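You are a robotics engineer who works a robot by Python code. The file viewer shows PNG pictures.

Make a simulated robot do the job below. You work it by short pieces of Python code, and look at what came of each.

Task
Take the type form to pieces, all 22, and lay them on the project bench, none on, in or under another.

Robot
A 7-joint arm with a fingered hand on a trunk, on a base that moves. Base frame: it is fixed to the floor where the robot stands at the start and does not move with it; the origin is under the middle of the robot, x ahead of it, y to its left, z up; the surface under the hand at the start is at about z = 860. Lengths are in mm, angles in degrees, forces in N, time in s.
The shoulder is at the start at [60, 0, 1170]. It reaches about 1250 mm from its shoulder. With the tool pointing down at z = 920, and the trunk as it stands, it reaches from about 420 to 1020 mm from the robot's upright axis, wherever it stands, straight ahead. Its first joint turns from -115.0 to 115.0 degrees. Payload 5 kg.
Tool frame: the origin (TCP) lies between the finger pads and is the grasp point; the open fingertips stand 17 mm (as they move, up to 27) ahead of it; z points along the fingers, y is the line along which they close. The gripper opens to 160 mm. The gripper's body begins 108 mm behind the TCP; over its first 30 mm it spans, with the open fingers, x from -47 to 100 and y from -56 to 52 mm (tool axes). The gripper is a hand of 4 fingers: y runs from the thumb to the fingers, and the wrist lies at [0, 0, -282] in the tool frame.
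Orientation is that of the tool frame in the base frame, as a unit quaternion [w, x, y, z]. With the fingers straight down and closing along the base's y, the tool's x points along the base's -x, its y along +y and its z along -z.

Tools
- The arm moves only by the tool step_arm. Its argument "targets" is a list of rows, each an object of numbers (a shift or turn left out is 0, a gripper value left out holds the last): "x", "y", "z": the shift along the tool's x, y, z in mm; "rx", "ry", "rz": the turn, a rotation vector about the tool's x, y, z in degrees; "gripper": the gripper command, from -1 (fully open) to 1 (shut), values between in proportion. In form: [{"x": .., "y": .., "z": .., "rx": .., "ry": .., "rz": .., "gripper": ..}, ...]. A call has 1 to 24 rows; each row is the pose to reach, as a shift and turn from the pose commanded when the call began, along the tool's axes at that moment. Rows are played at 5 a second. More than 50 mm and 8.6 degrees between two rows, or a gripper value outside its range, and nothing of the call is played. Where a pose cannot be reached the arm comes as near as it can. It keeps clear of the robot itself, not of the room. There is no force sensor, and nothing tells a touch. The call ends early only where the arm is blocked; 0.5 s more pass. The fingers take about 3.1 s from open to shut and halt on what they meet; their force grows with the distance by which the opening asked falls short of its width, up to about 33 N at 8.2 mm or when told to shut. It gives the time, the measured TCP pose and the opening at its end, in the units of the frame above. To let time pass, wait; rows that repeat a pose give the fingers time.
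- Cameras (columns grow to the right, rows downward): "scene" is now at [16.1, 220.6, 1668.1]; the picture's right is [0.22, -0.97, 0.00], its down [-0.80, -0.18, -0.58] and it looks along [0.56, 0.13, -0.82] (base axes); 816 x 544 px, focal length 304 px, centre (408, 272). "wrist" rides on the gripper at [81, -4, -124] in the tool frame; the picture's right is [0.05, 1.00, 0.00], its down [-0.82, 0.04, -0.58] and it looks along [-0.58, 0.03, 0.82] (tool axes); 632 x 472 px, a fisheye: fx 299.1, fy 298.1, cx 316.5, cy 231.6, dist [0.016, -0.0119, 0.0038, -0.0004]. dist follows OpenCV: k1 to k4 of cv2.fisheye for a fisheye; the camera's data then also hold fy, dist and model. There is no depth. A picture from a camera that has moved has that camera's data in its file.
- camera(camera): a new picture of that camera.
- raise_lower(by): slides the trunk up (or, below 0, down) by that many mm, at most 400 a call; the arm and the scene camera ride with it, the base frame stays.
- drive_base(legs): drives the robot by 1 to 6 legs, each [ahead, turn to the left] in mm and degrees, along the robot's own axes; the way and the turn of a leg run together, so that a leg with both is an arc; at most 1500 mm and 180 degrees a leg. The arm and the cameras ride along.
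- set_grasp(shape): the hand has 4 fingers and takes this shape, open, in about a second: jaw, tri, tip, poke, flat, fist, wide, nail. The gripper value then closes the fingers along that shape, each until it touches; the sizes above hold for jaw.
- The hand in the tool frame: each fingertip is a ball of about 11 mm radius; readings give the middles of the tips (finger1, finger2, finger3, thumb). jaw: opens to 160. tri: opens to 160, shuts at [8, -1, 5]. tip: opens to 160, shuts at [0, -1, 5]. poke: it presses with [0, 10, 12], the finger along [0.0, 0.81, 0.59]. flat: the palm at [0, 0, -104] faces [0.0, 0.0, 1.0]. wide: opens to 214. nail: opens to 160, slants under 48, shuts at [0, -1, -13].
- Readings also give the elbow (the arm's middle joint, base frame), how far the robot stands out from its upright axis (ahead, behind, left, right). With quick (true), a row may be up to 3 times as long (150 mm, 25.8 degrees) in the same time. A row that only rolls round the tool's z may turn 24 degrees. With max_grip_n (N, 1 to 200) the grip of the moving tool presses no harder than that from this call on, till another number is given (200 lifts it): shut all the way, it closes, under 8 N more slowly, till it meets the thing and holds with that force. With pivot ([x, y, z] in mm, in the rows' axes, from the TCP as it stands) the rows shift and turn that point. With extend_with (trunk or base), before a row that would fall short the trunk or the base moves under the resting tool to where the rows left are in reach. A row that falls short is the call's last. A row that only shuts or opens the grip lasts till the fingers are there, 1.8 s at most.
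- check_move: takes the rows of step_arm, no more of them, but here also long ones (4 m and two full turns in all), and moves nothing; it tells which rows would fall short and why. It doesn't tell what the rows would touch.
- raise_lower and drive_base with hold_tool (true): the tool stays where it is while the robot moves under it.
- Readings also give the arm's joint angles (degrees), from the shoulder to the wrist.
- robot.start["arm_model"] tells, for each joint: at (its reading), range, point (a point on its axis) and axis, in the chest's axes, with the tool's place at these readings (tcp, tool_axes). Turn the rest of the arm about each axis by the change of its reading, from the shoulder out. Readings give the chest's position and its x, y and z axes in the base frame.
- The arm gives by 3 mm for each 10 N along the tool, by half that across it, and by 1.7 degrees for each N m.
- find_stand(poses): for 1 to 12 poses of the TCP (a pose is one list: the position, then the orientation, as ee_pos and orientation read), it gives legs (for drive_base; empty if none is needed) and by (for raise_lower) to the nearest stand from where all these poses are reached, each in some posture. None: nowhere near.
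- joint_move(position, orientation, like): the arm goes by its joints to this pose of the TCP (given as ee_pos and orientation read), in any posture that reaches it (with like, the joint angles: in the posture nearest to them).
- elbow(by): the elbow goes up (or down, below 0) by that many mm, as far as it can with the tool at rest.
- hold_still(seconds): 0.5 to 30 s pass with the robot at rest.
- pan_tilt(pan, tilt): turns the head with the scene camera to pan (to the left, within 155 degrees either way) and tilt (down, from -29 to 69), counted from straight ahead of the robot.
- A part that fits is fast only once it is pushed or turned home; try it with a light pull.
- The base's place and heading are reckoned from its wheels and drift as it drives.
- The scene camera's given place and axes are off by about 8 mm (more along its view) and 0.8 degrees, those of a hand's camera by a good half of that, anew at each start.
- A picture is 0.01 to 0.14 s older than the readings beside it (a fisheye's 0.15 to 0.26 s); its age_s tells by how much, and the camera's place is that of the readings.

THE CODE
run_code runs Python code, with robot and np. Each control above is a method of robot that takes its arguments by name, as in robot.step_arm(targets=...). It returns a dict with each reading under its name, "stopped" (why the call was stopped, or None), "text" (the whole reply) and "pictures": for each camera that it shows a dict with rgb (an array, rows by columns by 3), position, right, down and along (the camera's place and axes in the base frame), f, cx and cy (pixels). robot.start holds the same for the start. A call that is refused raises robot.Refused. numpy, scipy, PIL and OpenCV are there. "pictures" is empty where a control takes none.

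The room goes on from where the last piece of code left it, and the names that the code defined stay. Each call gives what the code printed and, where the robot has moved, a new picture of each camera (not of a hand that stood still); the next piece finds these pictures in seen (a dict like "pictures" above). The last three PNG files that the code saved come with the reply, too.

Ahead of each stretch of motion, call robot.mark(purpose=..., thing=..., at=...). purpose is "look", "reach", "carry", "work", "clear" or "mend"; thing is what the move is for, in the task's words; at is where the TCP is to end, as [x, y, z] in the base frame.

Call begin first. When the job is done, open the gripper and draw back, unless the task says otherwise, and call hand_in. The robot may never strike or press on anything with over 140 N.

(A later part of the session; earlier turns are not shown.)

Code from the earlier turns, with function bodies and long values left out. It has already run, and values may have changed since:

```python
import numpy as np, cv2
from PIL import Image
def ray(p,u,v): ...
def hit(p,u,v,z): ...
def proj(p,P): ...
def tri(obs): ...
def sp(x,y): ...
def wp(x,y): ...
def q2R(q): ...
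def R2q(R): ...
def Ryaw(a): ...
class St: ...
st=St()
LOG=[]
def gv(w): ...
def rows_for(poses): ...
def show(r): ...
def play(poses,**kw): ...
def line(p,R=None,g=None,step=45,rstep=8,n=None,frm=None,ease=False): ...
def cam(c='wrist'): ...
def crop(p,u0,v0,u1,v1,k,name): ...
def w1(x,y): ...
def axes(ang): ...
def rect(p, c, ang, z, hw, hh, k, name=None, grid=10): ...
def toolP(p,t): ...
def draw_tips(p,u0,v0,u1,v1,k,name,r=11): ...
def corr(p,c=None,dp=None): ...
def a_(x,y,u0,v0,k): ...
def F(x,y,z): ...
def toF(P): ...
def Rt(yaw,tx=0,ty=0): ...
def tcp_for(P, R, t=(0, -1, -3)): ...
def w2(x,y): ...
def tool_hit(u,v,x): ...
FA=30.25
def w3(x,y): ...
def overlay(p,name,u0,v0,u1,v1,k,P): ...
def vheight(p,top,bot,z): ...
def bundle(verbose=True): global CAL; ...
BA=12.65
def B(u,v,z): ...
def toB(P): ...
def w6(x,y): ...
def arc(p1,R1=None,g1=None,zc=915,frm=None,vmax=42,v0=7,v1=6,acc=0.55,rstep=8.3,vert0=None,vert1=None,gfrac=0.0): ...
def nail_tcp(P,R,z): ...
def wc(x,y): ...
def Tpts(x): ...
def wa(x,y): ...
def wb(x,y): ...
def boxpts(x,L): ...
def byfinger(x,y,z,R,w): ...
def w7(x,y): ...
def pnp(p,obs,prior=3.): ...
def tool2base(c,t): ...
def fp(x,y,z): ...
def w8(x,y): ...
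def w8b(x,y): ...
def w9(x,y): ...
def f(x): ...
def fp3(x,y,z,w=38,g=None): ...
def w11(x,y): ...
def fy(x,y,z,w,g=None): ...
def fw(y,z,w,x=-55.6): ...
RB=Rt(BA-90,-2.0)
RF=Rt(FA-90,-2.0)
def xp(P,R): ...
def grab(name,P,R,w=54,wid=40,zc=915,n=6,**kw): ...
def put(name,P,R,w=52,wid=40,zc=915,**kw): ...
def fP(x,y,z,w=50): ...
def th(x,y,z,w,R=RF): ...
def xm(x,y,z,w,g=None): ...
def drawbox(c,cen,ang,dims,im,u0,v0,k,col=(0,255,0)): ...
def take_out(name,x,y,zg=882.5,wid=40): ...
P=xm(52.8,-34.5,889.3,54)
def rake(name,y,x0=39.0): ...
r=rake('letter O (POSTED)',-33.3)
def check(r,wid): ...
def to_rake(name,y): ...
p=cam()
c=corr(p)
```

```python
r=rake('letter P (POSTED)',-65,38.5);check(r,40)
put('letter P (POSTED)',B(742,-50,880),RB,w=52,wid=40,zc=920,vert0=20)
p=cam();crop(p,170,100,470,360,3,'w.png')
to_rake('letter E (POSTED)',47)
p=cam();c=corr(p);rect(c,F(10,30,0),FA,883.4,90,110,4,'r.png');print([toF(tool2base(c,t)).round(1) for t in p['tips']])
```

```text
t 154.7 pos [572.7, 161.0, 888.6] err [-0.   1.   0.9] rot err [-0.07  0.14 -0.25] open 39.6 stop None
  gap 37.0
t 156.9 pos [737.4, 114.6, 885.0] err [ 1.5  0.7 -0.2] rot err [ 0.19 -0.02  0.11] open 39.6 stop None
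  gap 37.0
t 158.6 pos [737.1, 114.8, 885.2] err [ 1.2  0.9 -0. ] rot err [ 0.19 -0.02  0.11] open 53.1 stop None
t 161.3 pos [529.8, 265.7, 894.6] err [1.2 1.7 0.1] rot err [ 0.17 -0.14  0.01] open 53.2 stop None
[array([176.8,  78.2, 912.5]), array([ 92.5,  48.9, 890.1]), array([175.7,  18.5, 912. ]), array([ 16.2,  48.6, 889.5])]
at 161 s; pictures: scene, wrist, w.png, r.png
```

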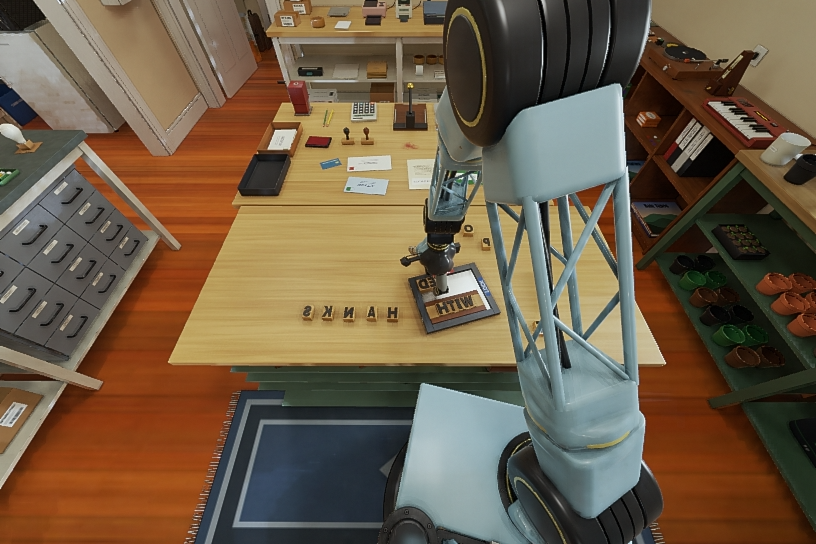

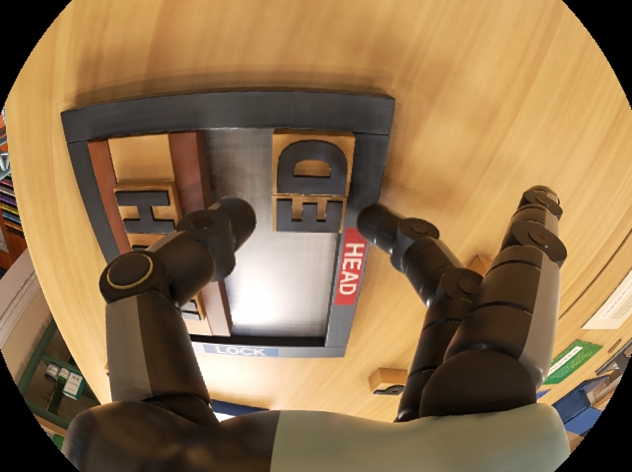

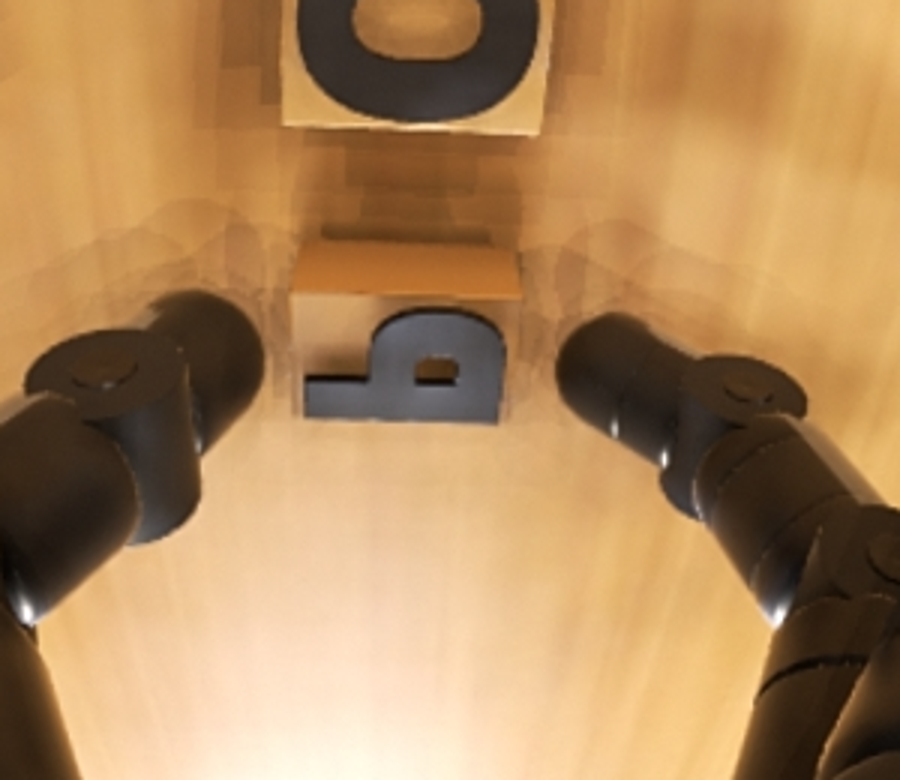

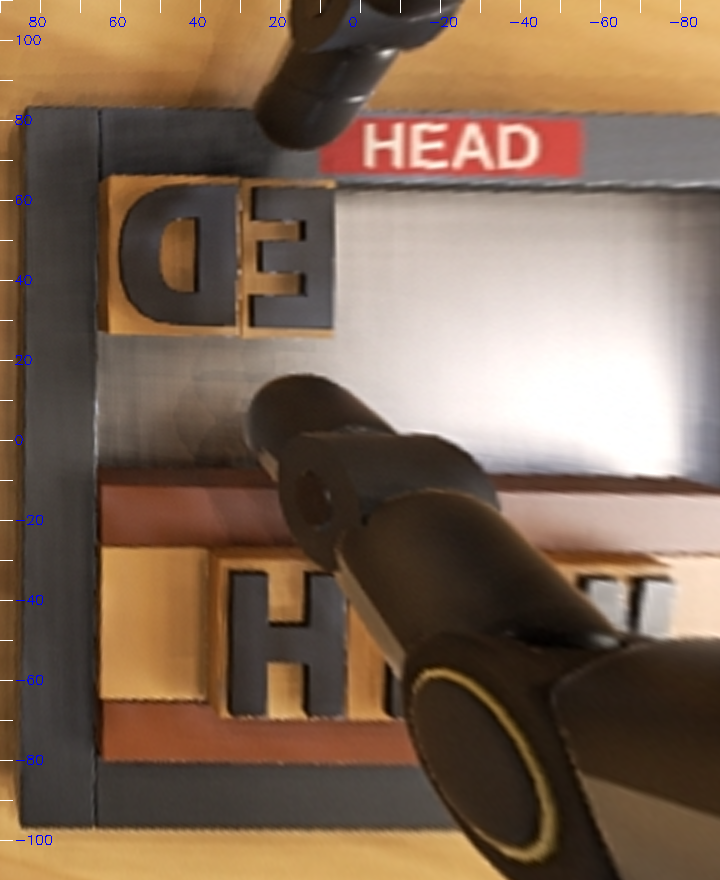

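```python
s=cam('scene');crop(s,400,200,560,340,7,'s.png')
for uv in [(468,230),(486,243)]: print(toB(hit(s,uv[0],uv[1],882)).round(1))
crop(p,300,200,620,460,4,'w.png')
for uv in [(392,388),(483,262)]: print(toB(hit(c,uv[0],uv[1],882)).round(1))
for nm,P in dict(P=(742,-50),O=(742,10),S=(740,70),T=(740,125)).items(): print(nm,proj(c,B(*P,882)).round(0),proj(s,B(*P,882)).round(0))
```

```text
[797.5   4.2 882. ]
[738.1 -50.2 882. ]
[738.5 -40.1 882. ]
[706.3 146.6 882. ]
P [390. 392.] [486. 242.]
O [420. 366.] [468. 242.]
S [455. 332.] [450. 242.]
T [494. 290.] [434. 242.]
at 161 s; pictures: s.png, w.png
```

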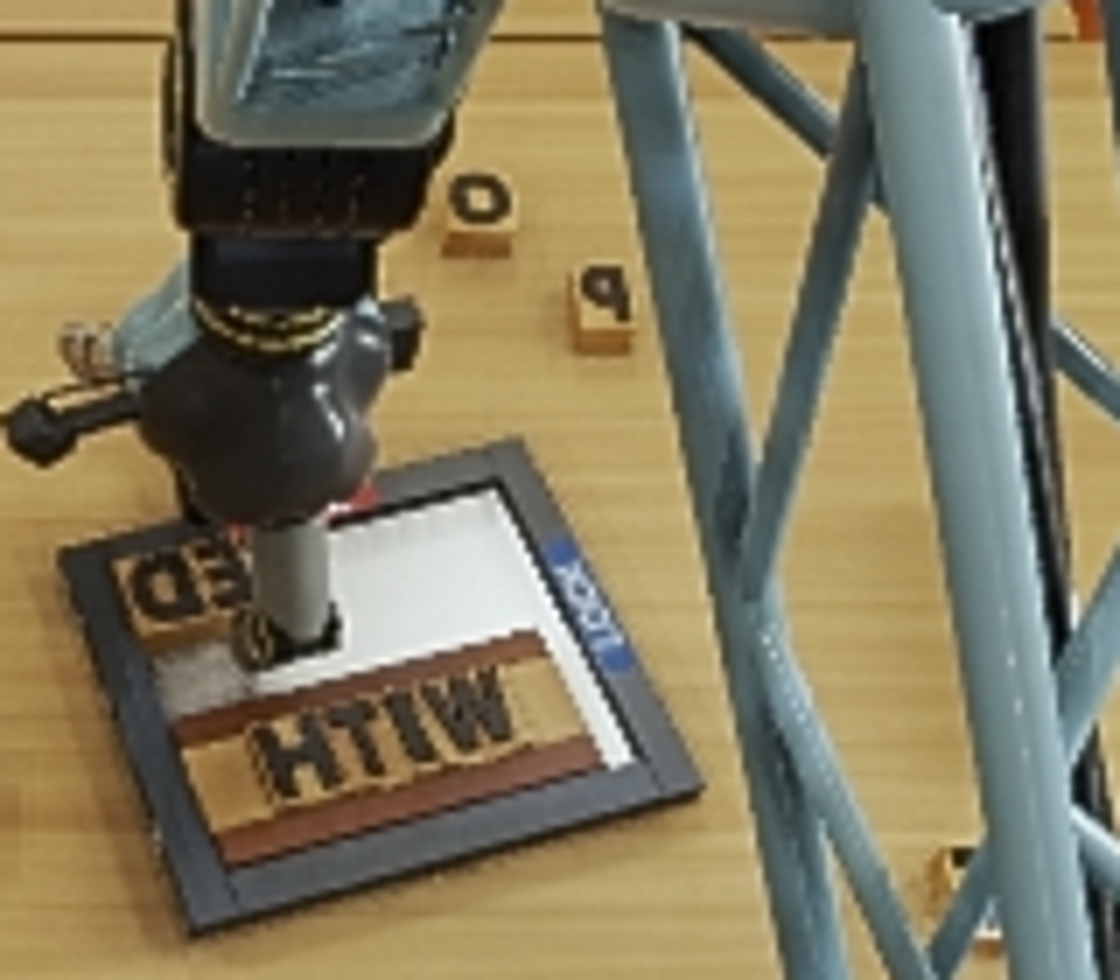

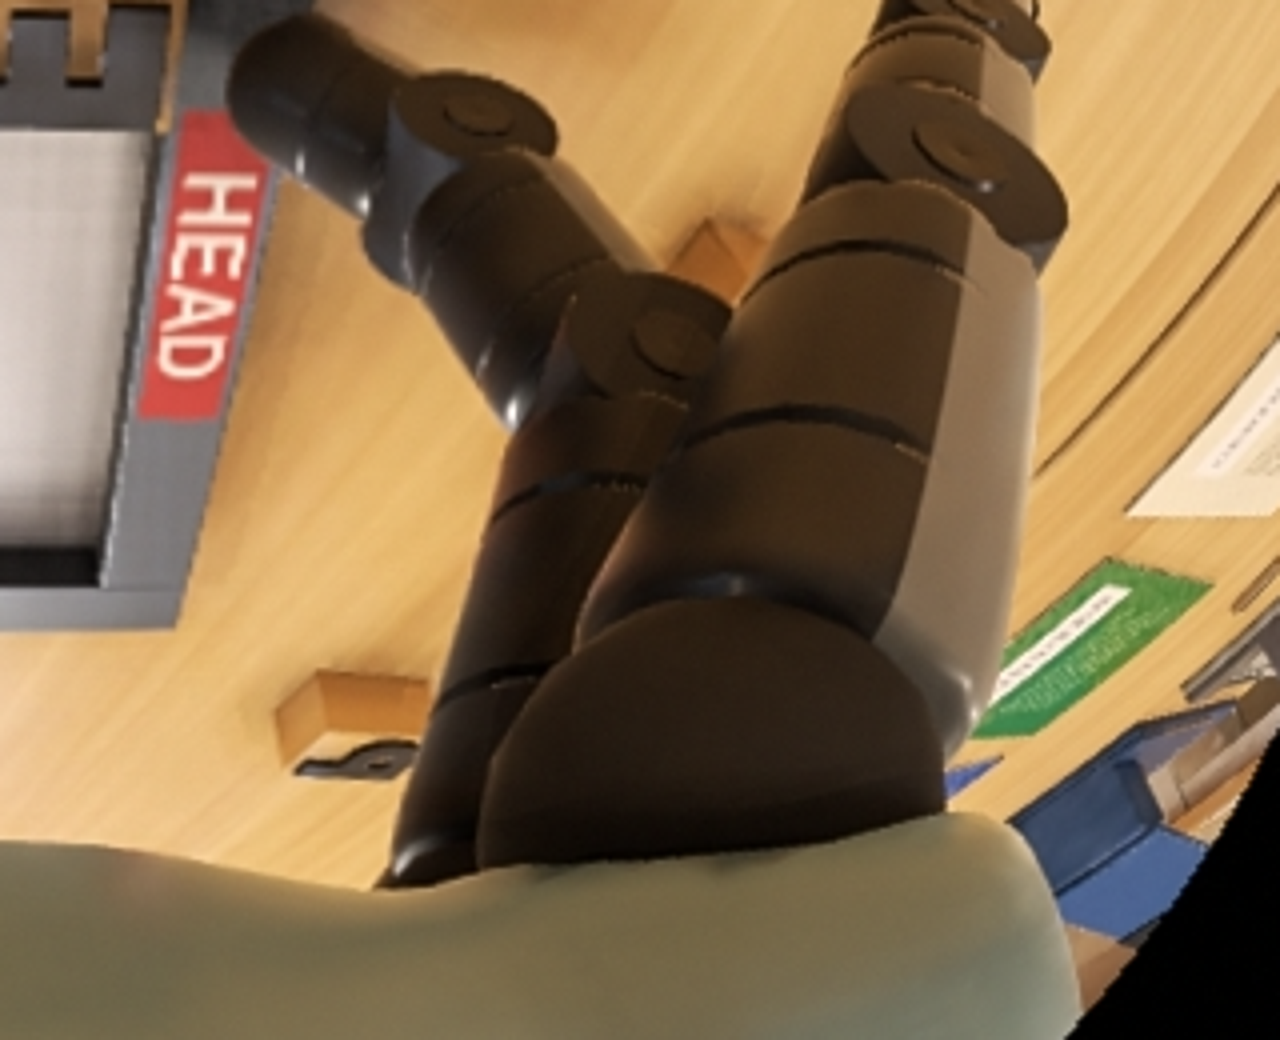

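```python
def trace(ps,tips):
    for P_,R_,g_ in ps:
        print([toB(P_+R_.apply(t)).round(0).tolist() for t in tips])
print('carry P');trace(arc(xp(B(742,-50,880),RB),RB,1,zc=920,vert0=20,frm=xm(38.5,-65,882.5,39,1)),[[30,94,4],[0,27,5],[-30,94,4],[0,-31,4]])
P=xm(52.8,47,889.3,54)
print('return');trace(arc(P[0],RF,P[2],zc=918,gfrac=0.1,frm=(xp(B(742,-50,880),RB),RB,gv(52))),[[30,124,-15],[0,37,5],[-30,124,-15],[0,-39,4]])
for r in LOG[-4:]: print(r['text'][:900]);print()
```

```text
carry P
[[674.0, 88.0, 896.0], [620.0, 39.0, 893.0], [693.0, 31.0, 896.0], [564.0, 21.0, 892.0]]
[[677.0, 85.0, 912.0], [622.0, 37.0, 908.0], [695.0, 28.0, 912.0], [566.0, 21.0, 907.0]]
[[703.0, 69.0, 919.0], [645.0, 24.0, 915.0], [718.0, 11.0, 919.0], [589.0, 10.0, 914.0]]
[[743.0, 43.0, 919.0], [682.0, 2.0, 916.0], [753.0, -16.0, 919.0], [625.0, -8.0, 915.0]]
[[783.0, 17.0, 919.0], [719.0, -20.0, 916.0], [789.0, -42.0, 919.0], [661.0, -26.0, 915.0]]
[[819.0, -7.0, 918.0], [753.0, -40.0, 914.0], [821.0, -67.0, 918.0], [695.0, -42.0, 913.0]]
[[837.0, -20.0, 906.0], [770.0, -50.0, 903.0], [837.0, -80.0, 906.0], [712.0, -50.0, 902.0]]
[[837.0, -20.0, 892.0], [770.0, -50.0, 889.0], [837.0, -80.0, 892.0], [712.0, -50.0, 888.0]]
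[[837.0, -20.0, 885.0], [770.0, -50.0, 881.0], [837.0, -80.0, 885.0], [712.0, -50.0, 880.0]]
return
[[866.0, -20.0, 914.0], [780.0, -50.0, 891.0], [866.0, -80.0, 914.0], [704.0, -50.0, 889.0]]
[[865.0, -18.0, 929.0], [779.0, -48.0, 906.0], [866.0, -78.0, 929.0], [703.0, -49.0, 904.0]]
[[847.0, 5.0, 937.0], [762.0, -28.0, 914.0], [850.0, -55.0, 937.0], [686.0, -31.0, 912.0]]
[[819.0, 41.0, 937.0], [736.0, 4.0, 914.0], [824.0, -19.0, 937.0], [660.0, -3.0, 913.0]]
[[789.0, 78.0, 937.0], [708.0, 36.0, 914.0], [798.0, 18.0, 937.0], [633.0, 26.0, 913.0]]
[[760.0, 114.0, 937.0], [680.0, 69.0, 914.0], [771.0, 55.0, 937.0], [606.0, 55.0, 913.0]]
[[730.0, 151.0, 937.0], [653.0, 102.0, 914.0], [743.0, 92.0, 937.0], [579.0, 84.0, 913.0]]
[[702.0, 184.0, 937.0], [627.0, 132.0, 914.0], [718.0, 126.0, 937.0], [554.0, 111.0, 912.0]]
[[686.0, 204.0, 933.0], [612.0, 149.0, 910.0], [703.0, 146.0, 933.0], [539.0, 127.0, 908.0]]
[[682.0, 208.0, 922.0], [609.0, 153.0, 899.0], [700.0, 151.0, 922.0], [537.0, 130.0, 897.0]]
[[682.0, 208.0, 914.0], [609.0, 153.0, 891.0], [700.0, 151.0, 914.0], [537.0, 130.0, 889.0]]
t: 154.7
ee_pos: [572.7, 161.0, 888.6]
orientation: [0.008, 0.5, 0.866, 0.014]
opening: 39.6
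shape: tip
fingertips: [[29.9, 106.8, -1.2], [0.6, 27.9, 5.2], [-29.9, 107.5, -0.9], [0.5, -31.1, 3.2]]
joint angles: [-26.5, 32.8, -11.0, 123.9, 16.5, 22.8, -27.8]
elbow: [335.2, 131.2, 1564.4]
joints allow a turn about the tool's z of: [250.0, -220.0]
trunk travel left (down, up): [-525.0, 465.0]
robot x, y, heading: [-0.6, 0.7, -0.3]
stands out: [700.0, 310.0, 350.0, 350.0]
chest position: [-0.9, -1.2, 1175.9]
chest axes: [[1.0, 0.0, 0.0001], [0.0, 1.0, 0.0001], [-0.0001, -0.0001, 1.0]]
head pan, tilt: [12.8, 54.9]

t: 156.9
ee_pos: [737.4, 114.6, 885.0]
orientation: [0.01, 0.624, 0.781, 0.015]
opening: 39.6
shape: tip
fingertips: [[29.4, 100.7, 0.5], [0.6, 27.9, 5.2], [-30.4, 108.7, -1.9], [0.5, -31.1, 3.2]]
joint angles: [-21.6, 43.9, -16.2, 101.1, 19.7, 35.8, -18.8]
elbow: [413.6, 125.8, 1505.2]
joints allow a turn about the tool's z of: [220.0, -220.0]
trunk travel left (down, up): [-525.0, 465.0]
robot x, y, heading: [-0.6, 0.7, -0.3]
stands out: [867.0, 310.0, 350.0, 350.0]
chest position: [-0.8, -1.2, 1175.8]
chest axes: [[1.0, 0.0, 0.0], [0.0, 1.0, 0.0001], [0.0, -0.0001, 1.0]]
head pan, tilt: [12.8, 54.9]

t: 158.6
ee_pos: [737.1, 114.8, 885.2]
orientation: [0.01, 0.624, 0.781, 0.015]
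opening: 53.1
shape: tip
fingertips: [[30.7, 120.8, -12.4], [0.2, 35.5, 5.7], [-30.4, 122.7, -13.8], [0.3, -38.2, 4.5]]
joint angles: [-21.6, 43.8, -16.2, 101.2, 19.7, 35.7, -18.8]
elbow: [413.6, 125.8, 1505.2]
joints allow a turn about the tool's z of: [220.0, -220.0]
trunk travel left (down, up): [-525.0, 465.0]
robot x, y, heading: [-0.6, 0.7, -0.3]
stands out: [879.0, 310.0, 350.0, 350.0]
chest position: [-0.8, -1.2, 1175.8]
chest axes: [[1.0, 0.0, 0.0], [0.0, 1.0, 0.0001], [0.0, -0.0001, 1.0]]
head pan, tilt: [12.8, 54.9]

t: 161.3
ee_pos: [529.8, 265.7, 894.6]
orientation: [0.009, 0.498, 0.867, 0.017]
opening: 53.2
shape: tip
fingertips: [[30.2, 123.0, -12.8], [0.6, 38.0, 6.4], [-29.5, 122.1, -12.6], [0.1, -38.2, 4.2]]
joint angles: [-40.3, 32.4, -12.9, 123.9, 18.0, 23.2, -17.2]
elbow: [296.8, 187.9, 1573.7]
joints allow a turn about the tool's z of: [230.0, -230.0]
trunk travel left (down, up): [-525.0, 465.0]
robot x, y, heading: [-0.6, 0.7, -0.3]
stands out: [668.0, 310.0, 369.0, 350.0]
chest position: [-0.8, -1.2, 1176.4]
chest axes: [[1.0, 0.0001, 0.0], [-0.0001, 1.0, 0.0001], [0.0, -0.0001, 1.0]]
head pan, tilt: [12.8, 54.9]
at 161 s; pictures: none, as the robot has not moved
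```

```python
p=cam();c=corr(p);crop(p,330,200,590,440,4,'w.png');im=np.array(Image.open('w.png'))
s=cam('scene');crop(s,400,200,560,300,7,'s.png');ims=np.array(Image.open('s.png'))
for P_,w_ in [((742,-50),27),((742,10),35.5),((740,70),24.7),((740,125),26)]:
    drawbox(c,B(*P_,870.2),BA,(40,w_,20.4),im,330,200,4);drawbox(s,B(*P_,870.2),BA,(40,w_,20.4),ims,400,200,7)
drawbox(c,B(800,5,870.2),BA,(40,35.5,20.4),im,330,200,4,(255,0,0))
Image.fromarray(im).save('w.png');Image.fromarray(ims).save('s.png')
```

```text
at 161 s; pictures: w.png, s.png
```

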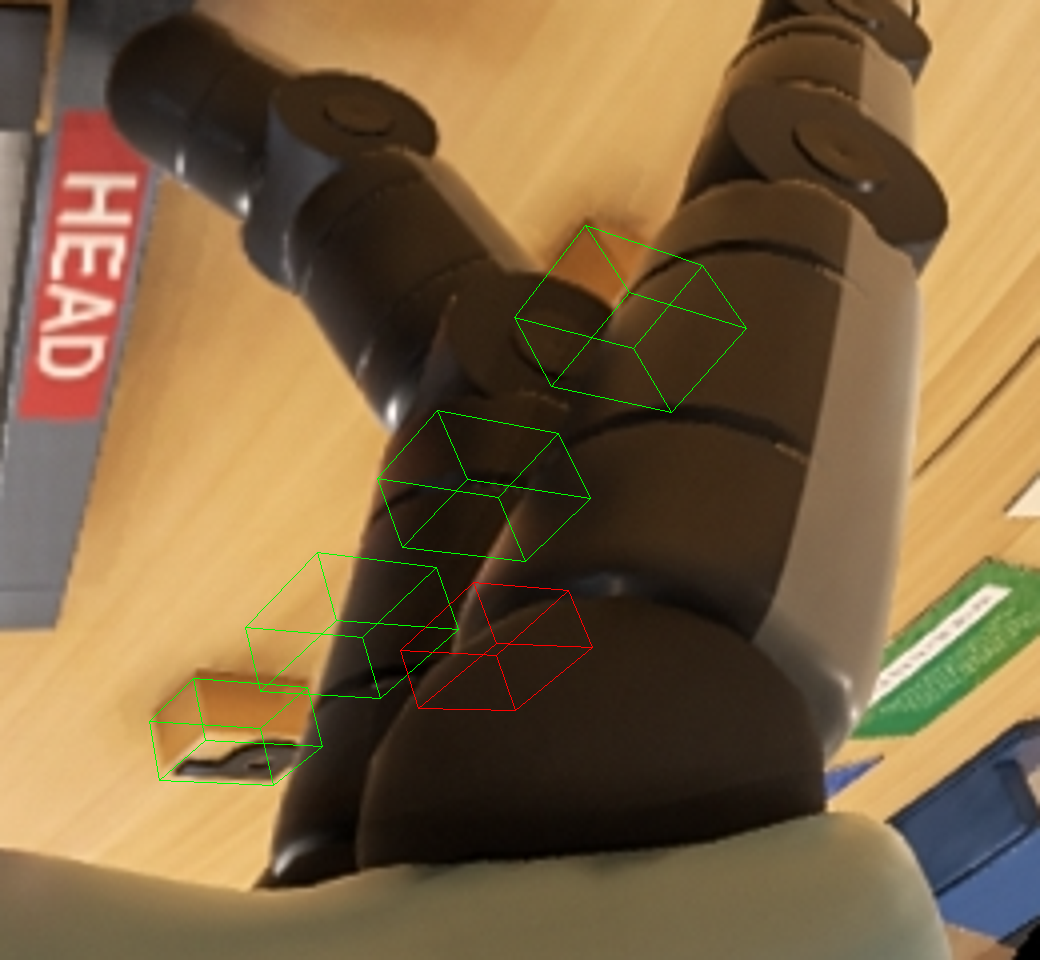

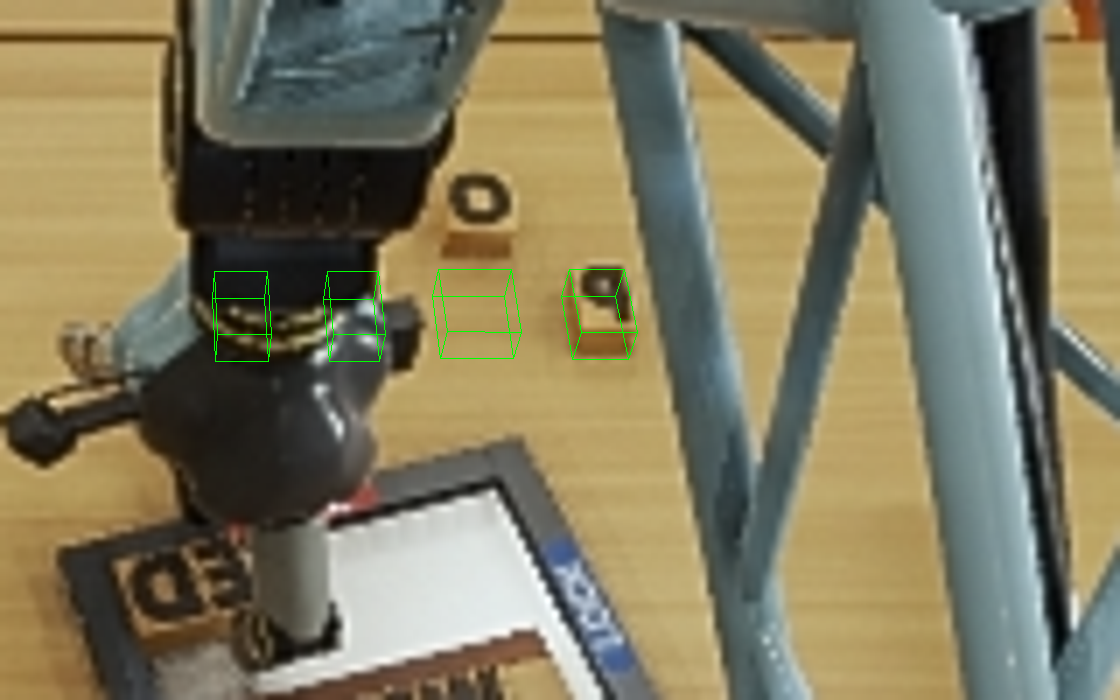

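```python
def to_rake(name,y):
    P=xm(52.8,y,889.3,54)
    robot.mark(purpose='reach',thing=name,at=xm(39,y,882.5,38)[0].round(1).tolist())
    return play(arc(P[0],RF,P[2],zc=925,gfrac=0.1,vert0=26))
r=rake('letter E (POSTED)',46.6,38.3);check(r,40)
put('letter E (POSTED)',B(742,182,880),RB,w=54,wid=40,zc=928,vert0=25)
p=cam();crop(p,170,100,470,360,3,'w.png')
to_rake('letter D (POSTED)',75.3)
p=cam();c=corr(p);rect(c,F(10,50,0),FA,883.4,90,110,4,'r.png');print([toF(tool2base(c,t)).round(1) for t in p['tips']])
```

```text
t 163.1 pos [516.9, 257.5, 890.8] err [0.6 1.2 3.1] rot err [ 0.33 -0.09 -0.25] open 38.0 stop None
  gap 37.6
t 165.5 pos [686.7, 341.9, 885.9] err [1.6 1.6 0.7] rot err [-0.15  0.11  0.01] open 37.9 stop None
  gap 36.9
t 167.2 pos [686.9, 341.7, 886.4] err [1.8 1.4 1.2] rot err [-0.05 -0.13  0.1 ] open 53.4 stop None
t 169.7 pos [514.3, 289.5, 894.8] err [-0.1  1.1  0.3] rot err [-0.01  0.24 -0.25] open 53.1 stop None
[array([179.7, 106. , 915.1]), array([ 92. ,  76.1, 891.1]), array([178.3,  45.3, 915.4]), array([ 16. ,  77. , 890.6])]
at 170 s; pictures: scene, wrist, w.png, r.png
```

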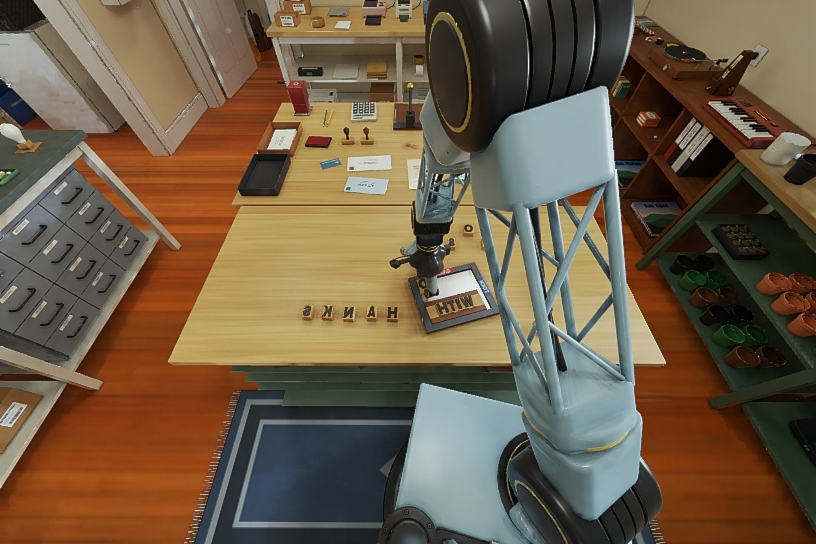

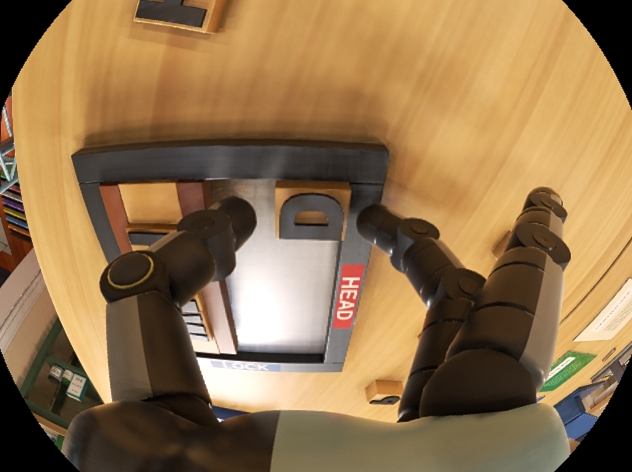

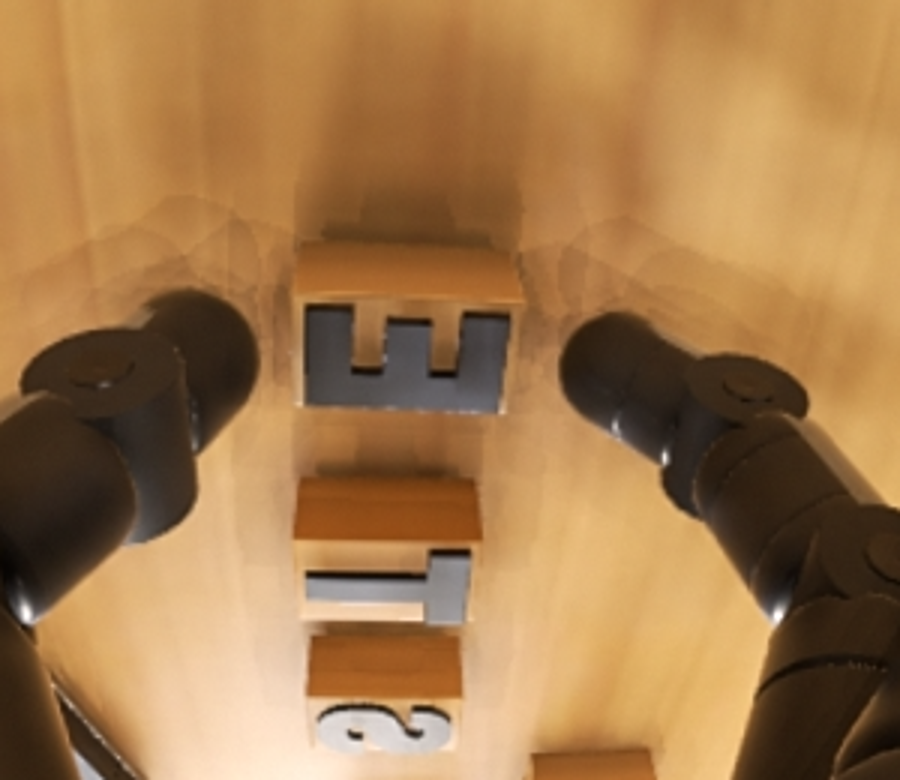

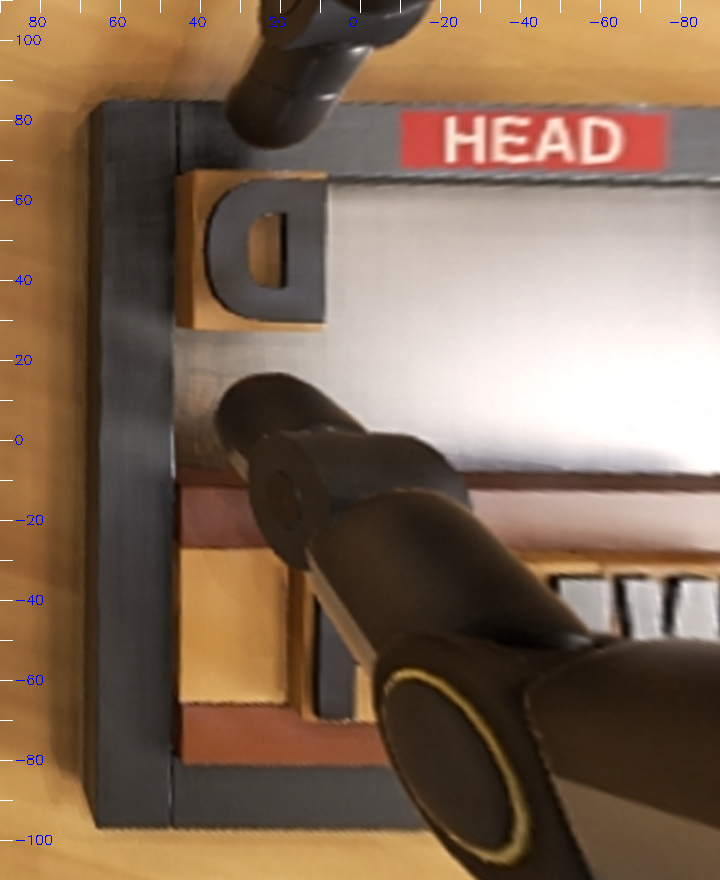

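```python
r=rake('letter D (POSTED)',74.2,37.8);check(r,40)
put('letter D (POSTED)',B(742,242,880),RB,w=54,wid=40,zc=925,vert0=22)
p=cam();crop(p,170,100,470,360,3,'w.png')
P=th(-66,17.5,893.5,50)
robot.mark(purpose='reach',thing='letter T (WITH)',at=P[0].round(1).tolist())
r=play(arc(P[0],RF,P[2],zc=922,gfrac=0.25,vert0=24))
p=cam();c=corr(p);rect(c,F(-10,10,0),FA,883.4,110,100,4,'r.png');print([toF(tool2base(c,t)).round(1) for t in p['tips']])
```

```text
t 171.5 pos [503.0, 280.6, 888.3] err [1.  0.7 0.6] rot err [-0.01  0.24 -0.25] open 38.0 stop None
  gap 37.3
t 174.3 pos [673.1, 399.6, 884.7] err [ 1.1  0.8 -0.5] rot err [ 0.19 -0.02 -0.15] open 38.0 stop None
  gap 37.3
t 176.0 pos [673.1, 399.5, 884.8] err [ 1.1  0.7 -0.4] rot err [ 0.19 -0.02 -0.15] open 54.0 stop None
t 178.9 pos [472.8, 197.5, 899.4] err [0.5 0.6 0.4] rot err [-0.19 -0.06 -0.1 ] open 51.2 stop None
[array([ 90.8,  47. , 912.7]), array([  8.8,  17.8, 894.7]), array([ 94.9, -12.1, 916.3]), array([-65.9,  18.2, 893.9])]
at 179 s; pictures: scene, wrist, w.png, r.png
```

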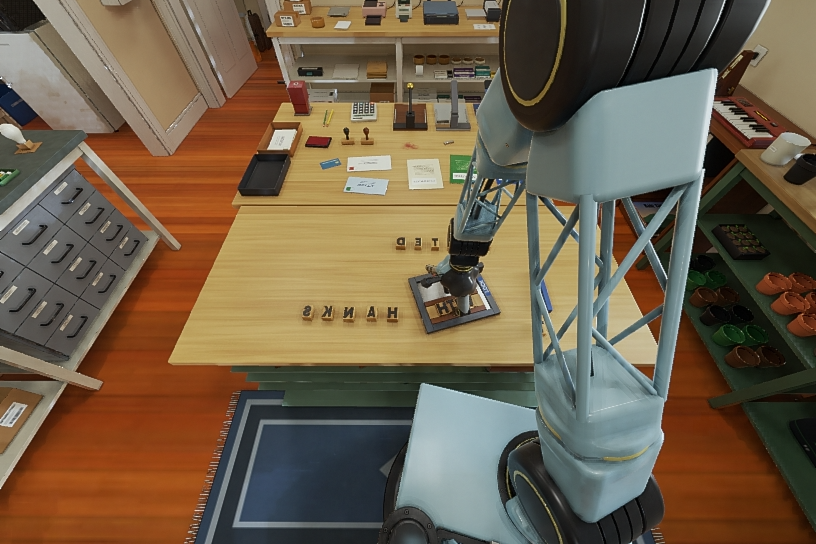

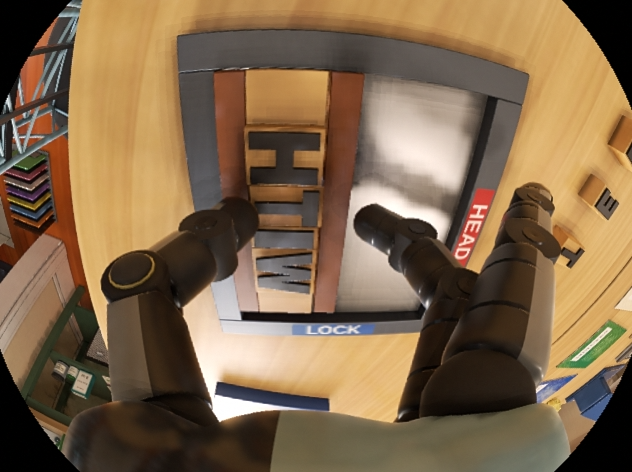

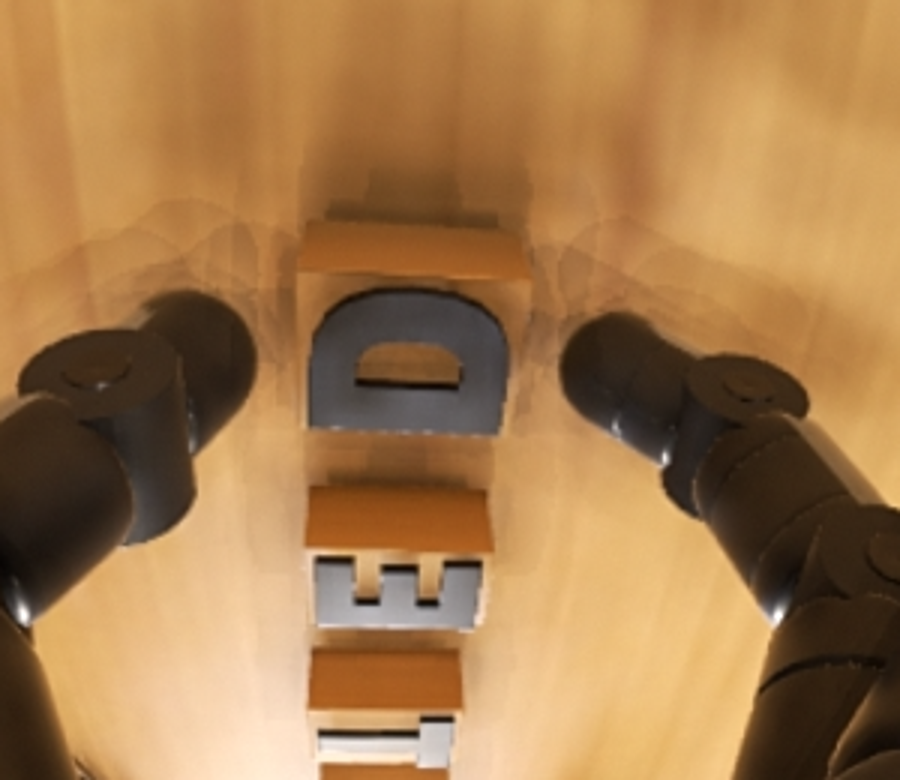

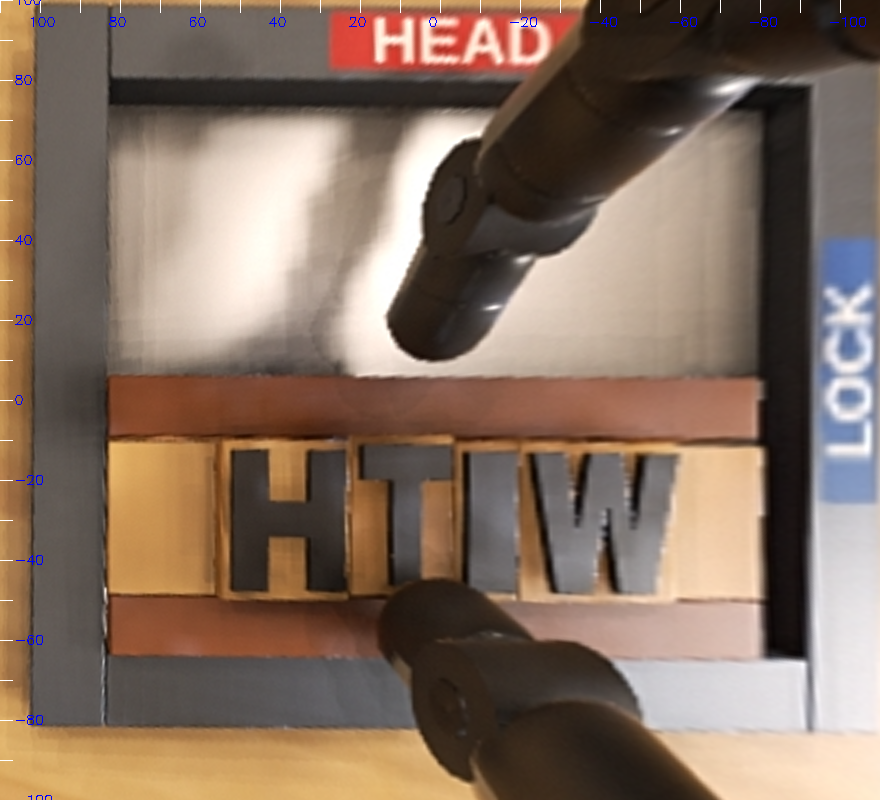

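```python
robot.mark(purpose='work',thing='letter T (WITH) and the upper reglet',at=th(-3.5,17.3,891.8,50)[0].round(1).tolist())
r=play([th(-63,17.3,892.2,50),th(-54,17.3,892,50),th(-40,17.3,891.5,50),th(-25,17.3,891.5,50),th(-12,17.3,891.5,50),th(-3.8,17.3,891.5,50)])
p=cam();c=corr(p);rect(c,F(-10,10,0),FA,883.4,110,100,4,'r.png');print([toF(tool2base(c,t)).round(1) for t in p['tips']])
```

```text
t 180.6 pos [526.7, 228.2, 897.6] err [0.6 0.1 0.6] rot err [-0.23  0.09 -0.1 ] open 50.6 stop None
[array([157.1,  46.9, 917.2]), array([ 69.4,  17.1, 893.6]), array([155.5, -12.8, 915.1]), array([ -3.6,  17.7, 893.1])]
at 181 s; pictures: scene, wrist, r.png
```

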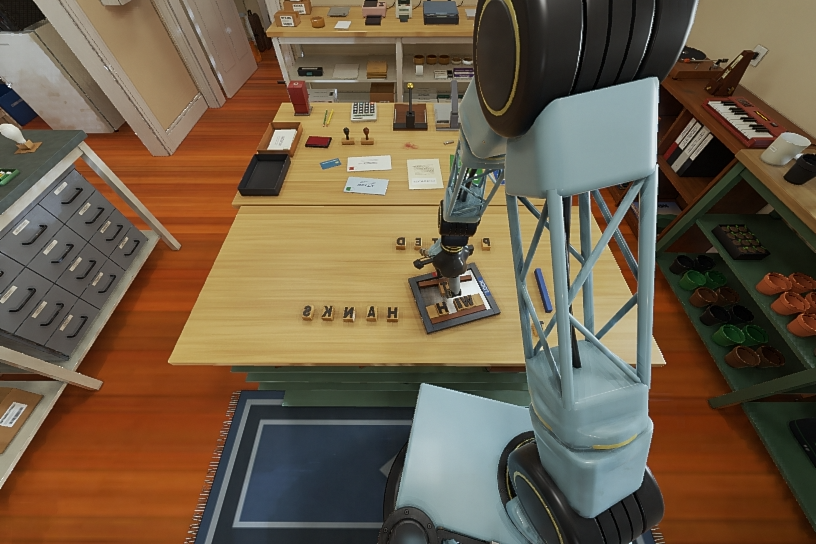

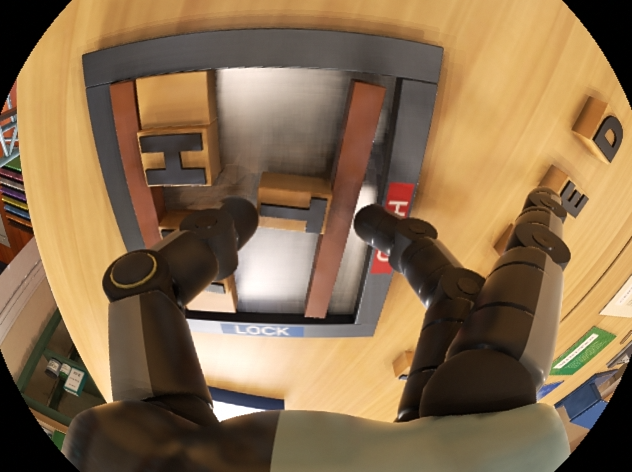

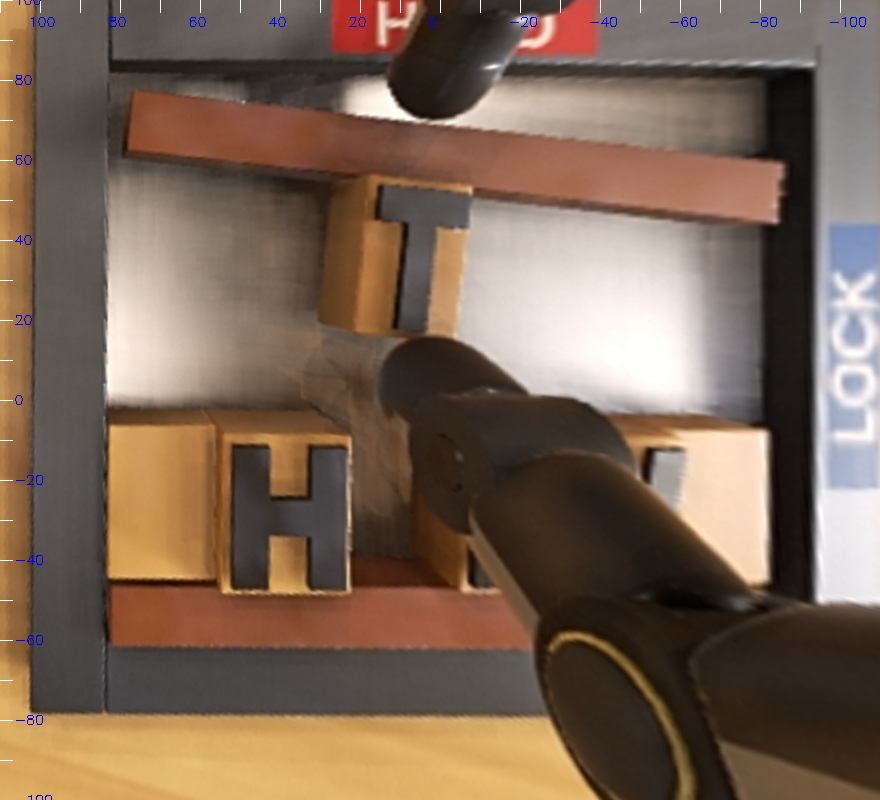

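```python
robot.mark(purpose='reach',thing='letter T (WITH)',at=xm(4.5,16.8,882.5,39)[0].round(1).tolist())
r=play([xm(22,15.5,892.3,46),xm(12,15.5,892.2,44),xm(4.5,16.3,890,43),xm(3.5,16.8,886,41),xm(4.5,16.8,882.3,39),xm(4.5,16.8,882.3,39,1)],max_grip_n=5);check(r,40)
put('letter T (WITH)',B(600,305,880),RB,w=54,wid=40,zc=920,vert0=22)
p=cam();crop(p,170,100,470,360,3,'w.png')
s=cam('scene');crop(s,370,220,520,345,7,'s.png')
```

```text
t 182.6 pos [501.9, 214.5, 887.9] err [-0.2  1.   0.4] rot err [-0.19 -0.06 -0.1 ] open 39.6 stop None
  gap 37.4
t 185.4 pos [520.6, 429.8, 885.3] err [1.  0.6 0.1] rot err [-0.23  0.02  0.26] open 38.9 stop None
  gap 37.4
t 187.1 pos [520.6, 429.7, 885.4] err [1.  0.5 0.2] rot err [-0.23  0.02  0.26] open 54.1 stop None
at 187 s; pictures: scene, wrist, w.png, s.png
```

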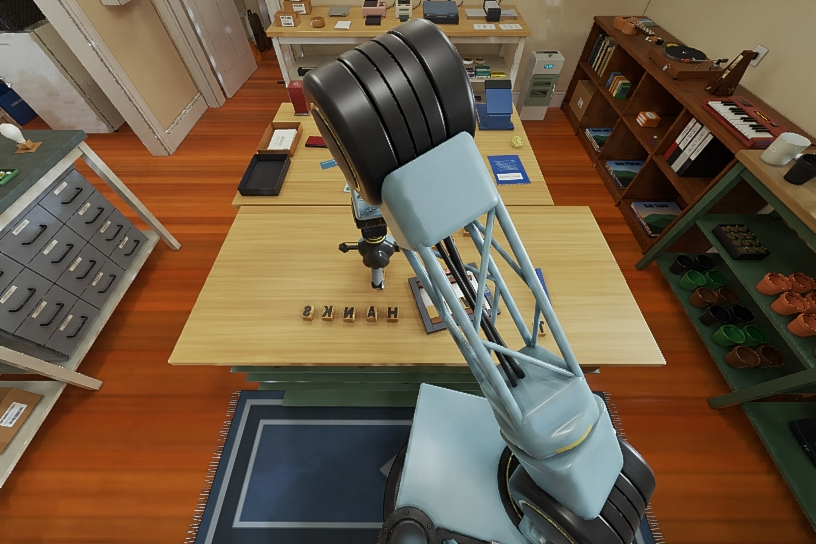

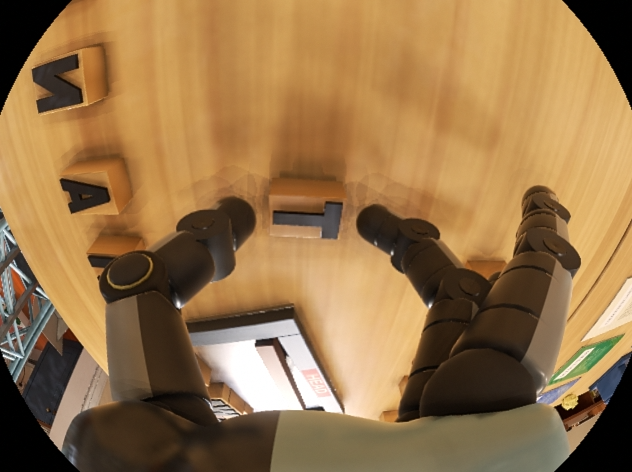

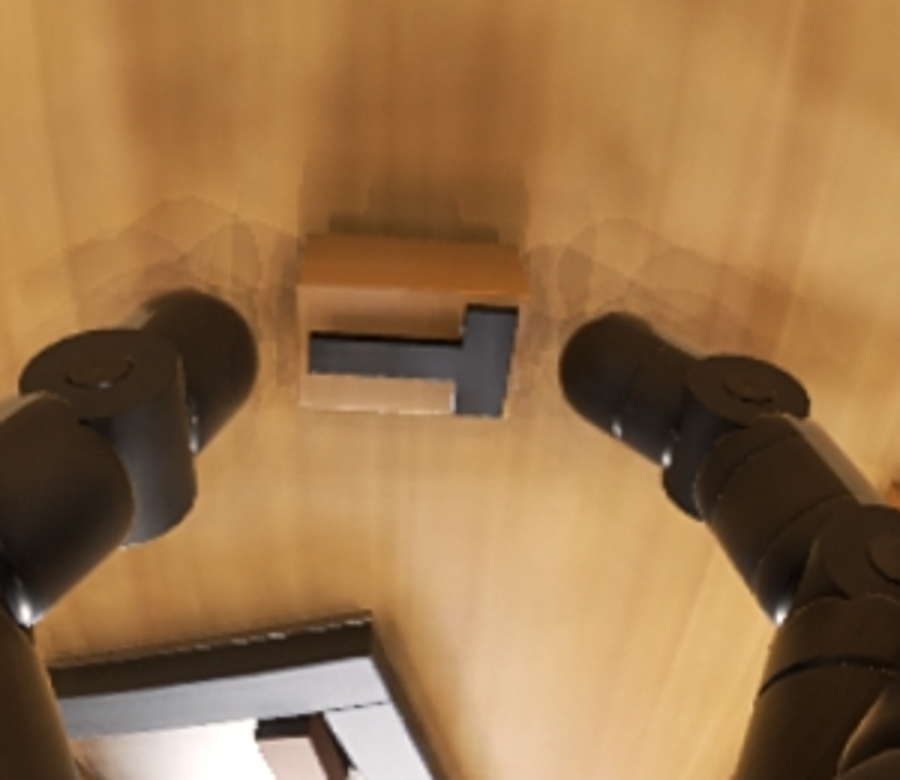

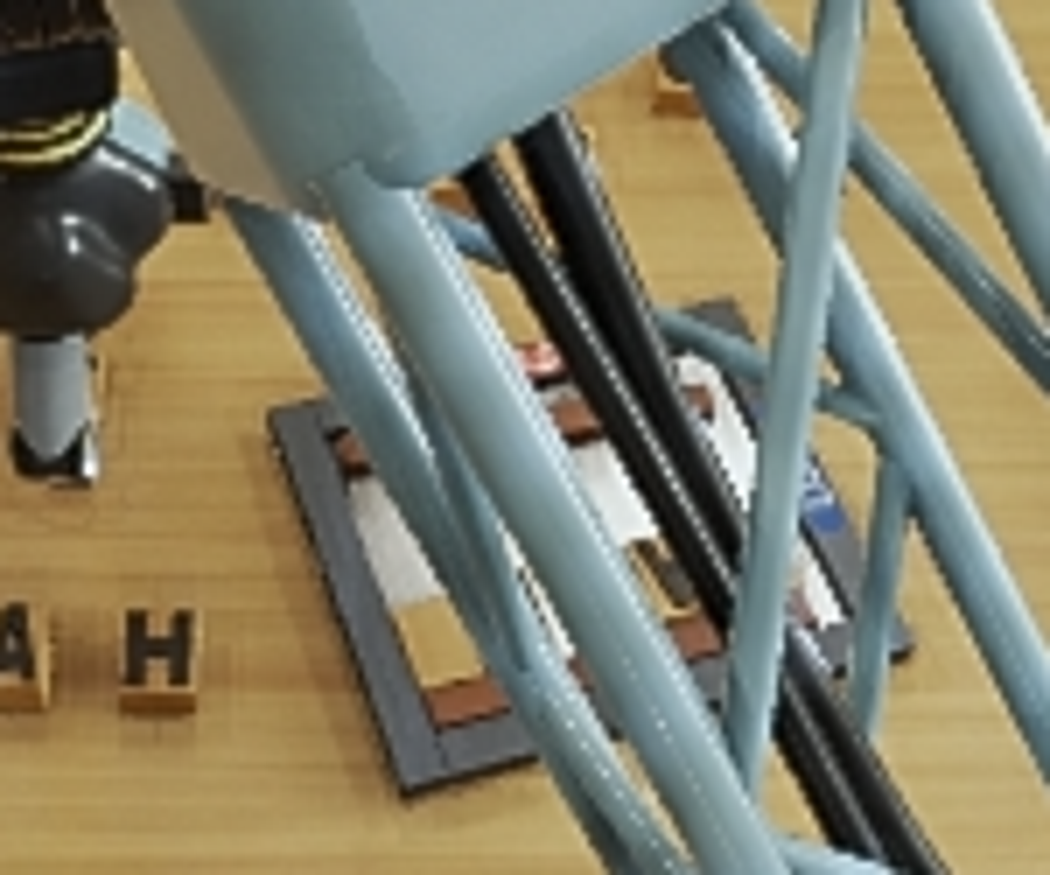

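```python
def to_push(name,y,zc=924):
    P=th(-67,y,892.6,54)
    robot.mark(purpose='reach',thing=name,at=xm(-17,y,882.3,39)[0].round(1).tolist())
    return play(arc(P[0],RF,P[2],zc=zc,gfrac=0.1,vert0=25))
def push_grab(name,y,x0=-17.):
    ps=[xm(x0-6,y,892.2,50),xm(x0,y,892,46),xm(x0+3,y,890.3,43),xm(x0+1.5,y,886,41),xm(x0,y,882.3,39),xm(x0,y,882.3,39,1)]
    return play(ps,max_grip_n=5)
to_push('letter H (WITH)',47.5)
p=cam();c=corr(p);rect(c,F(-10,10,0),FA,883.4,110,100,4,'r.png');print([toF(tool2base(c,t)).round(1) for t in p['tips']])
```

```text
t 189.8 pos [458.0, 224.8, 897.6] err [ 0.   1.5 -0.6] rot err [-0.17  0.19 -0.25] open 54.4 stop None
[array([ 97.5,  78.8, 916.4]), array([  9.3,  48.9, 892.7]), array([ 94.3,  18.7, 913.4]), array([-66.5,  49.8, 892.7])]
at 190 s; pictures: scene, wrist, r.png
```

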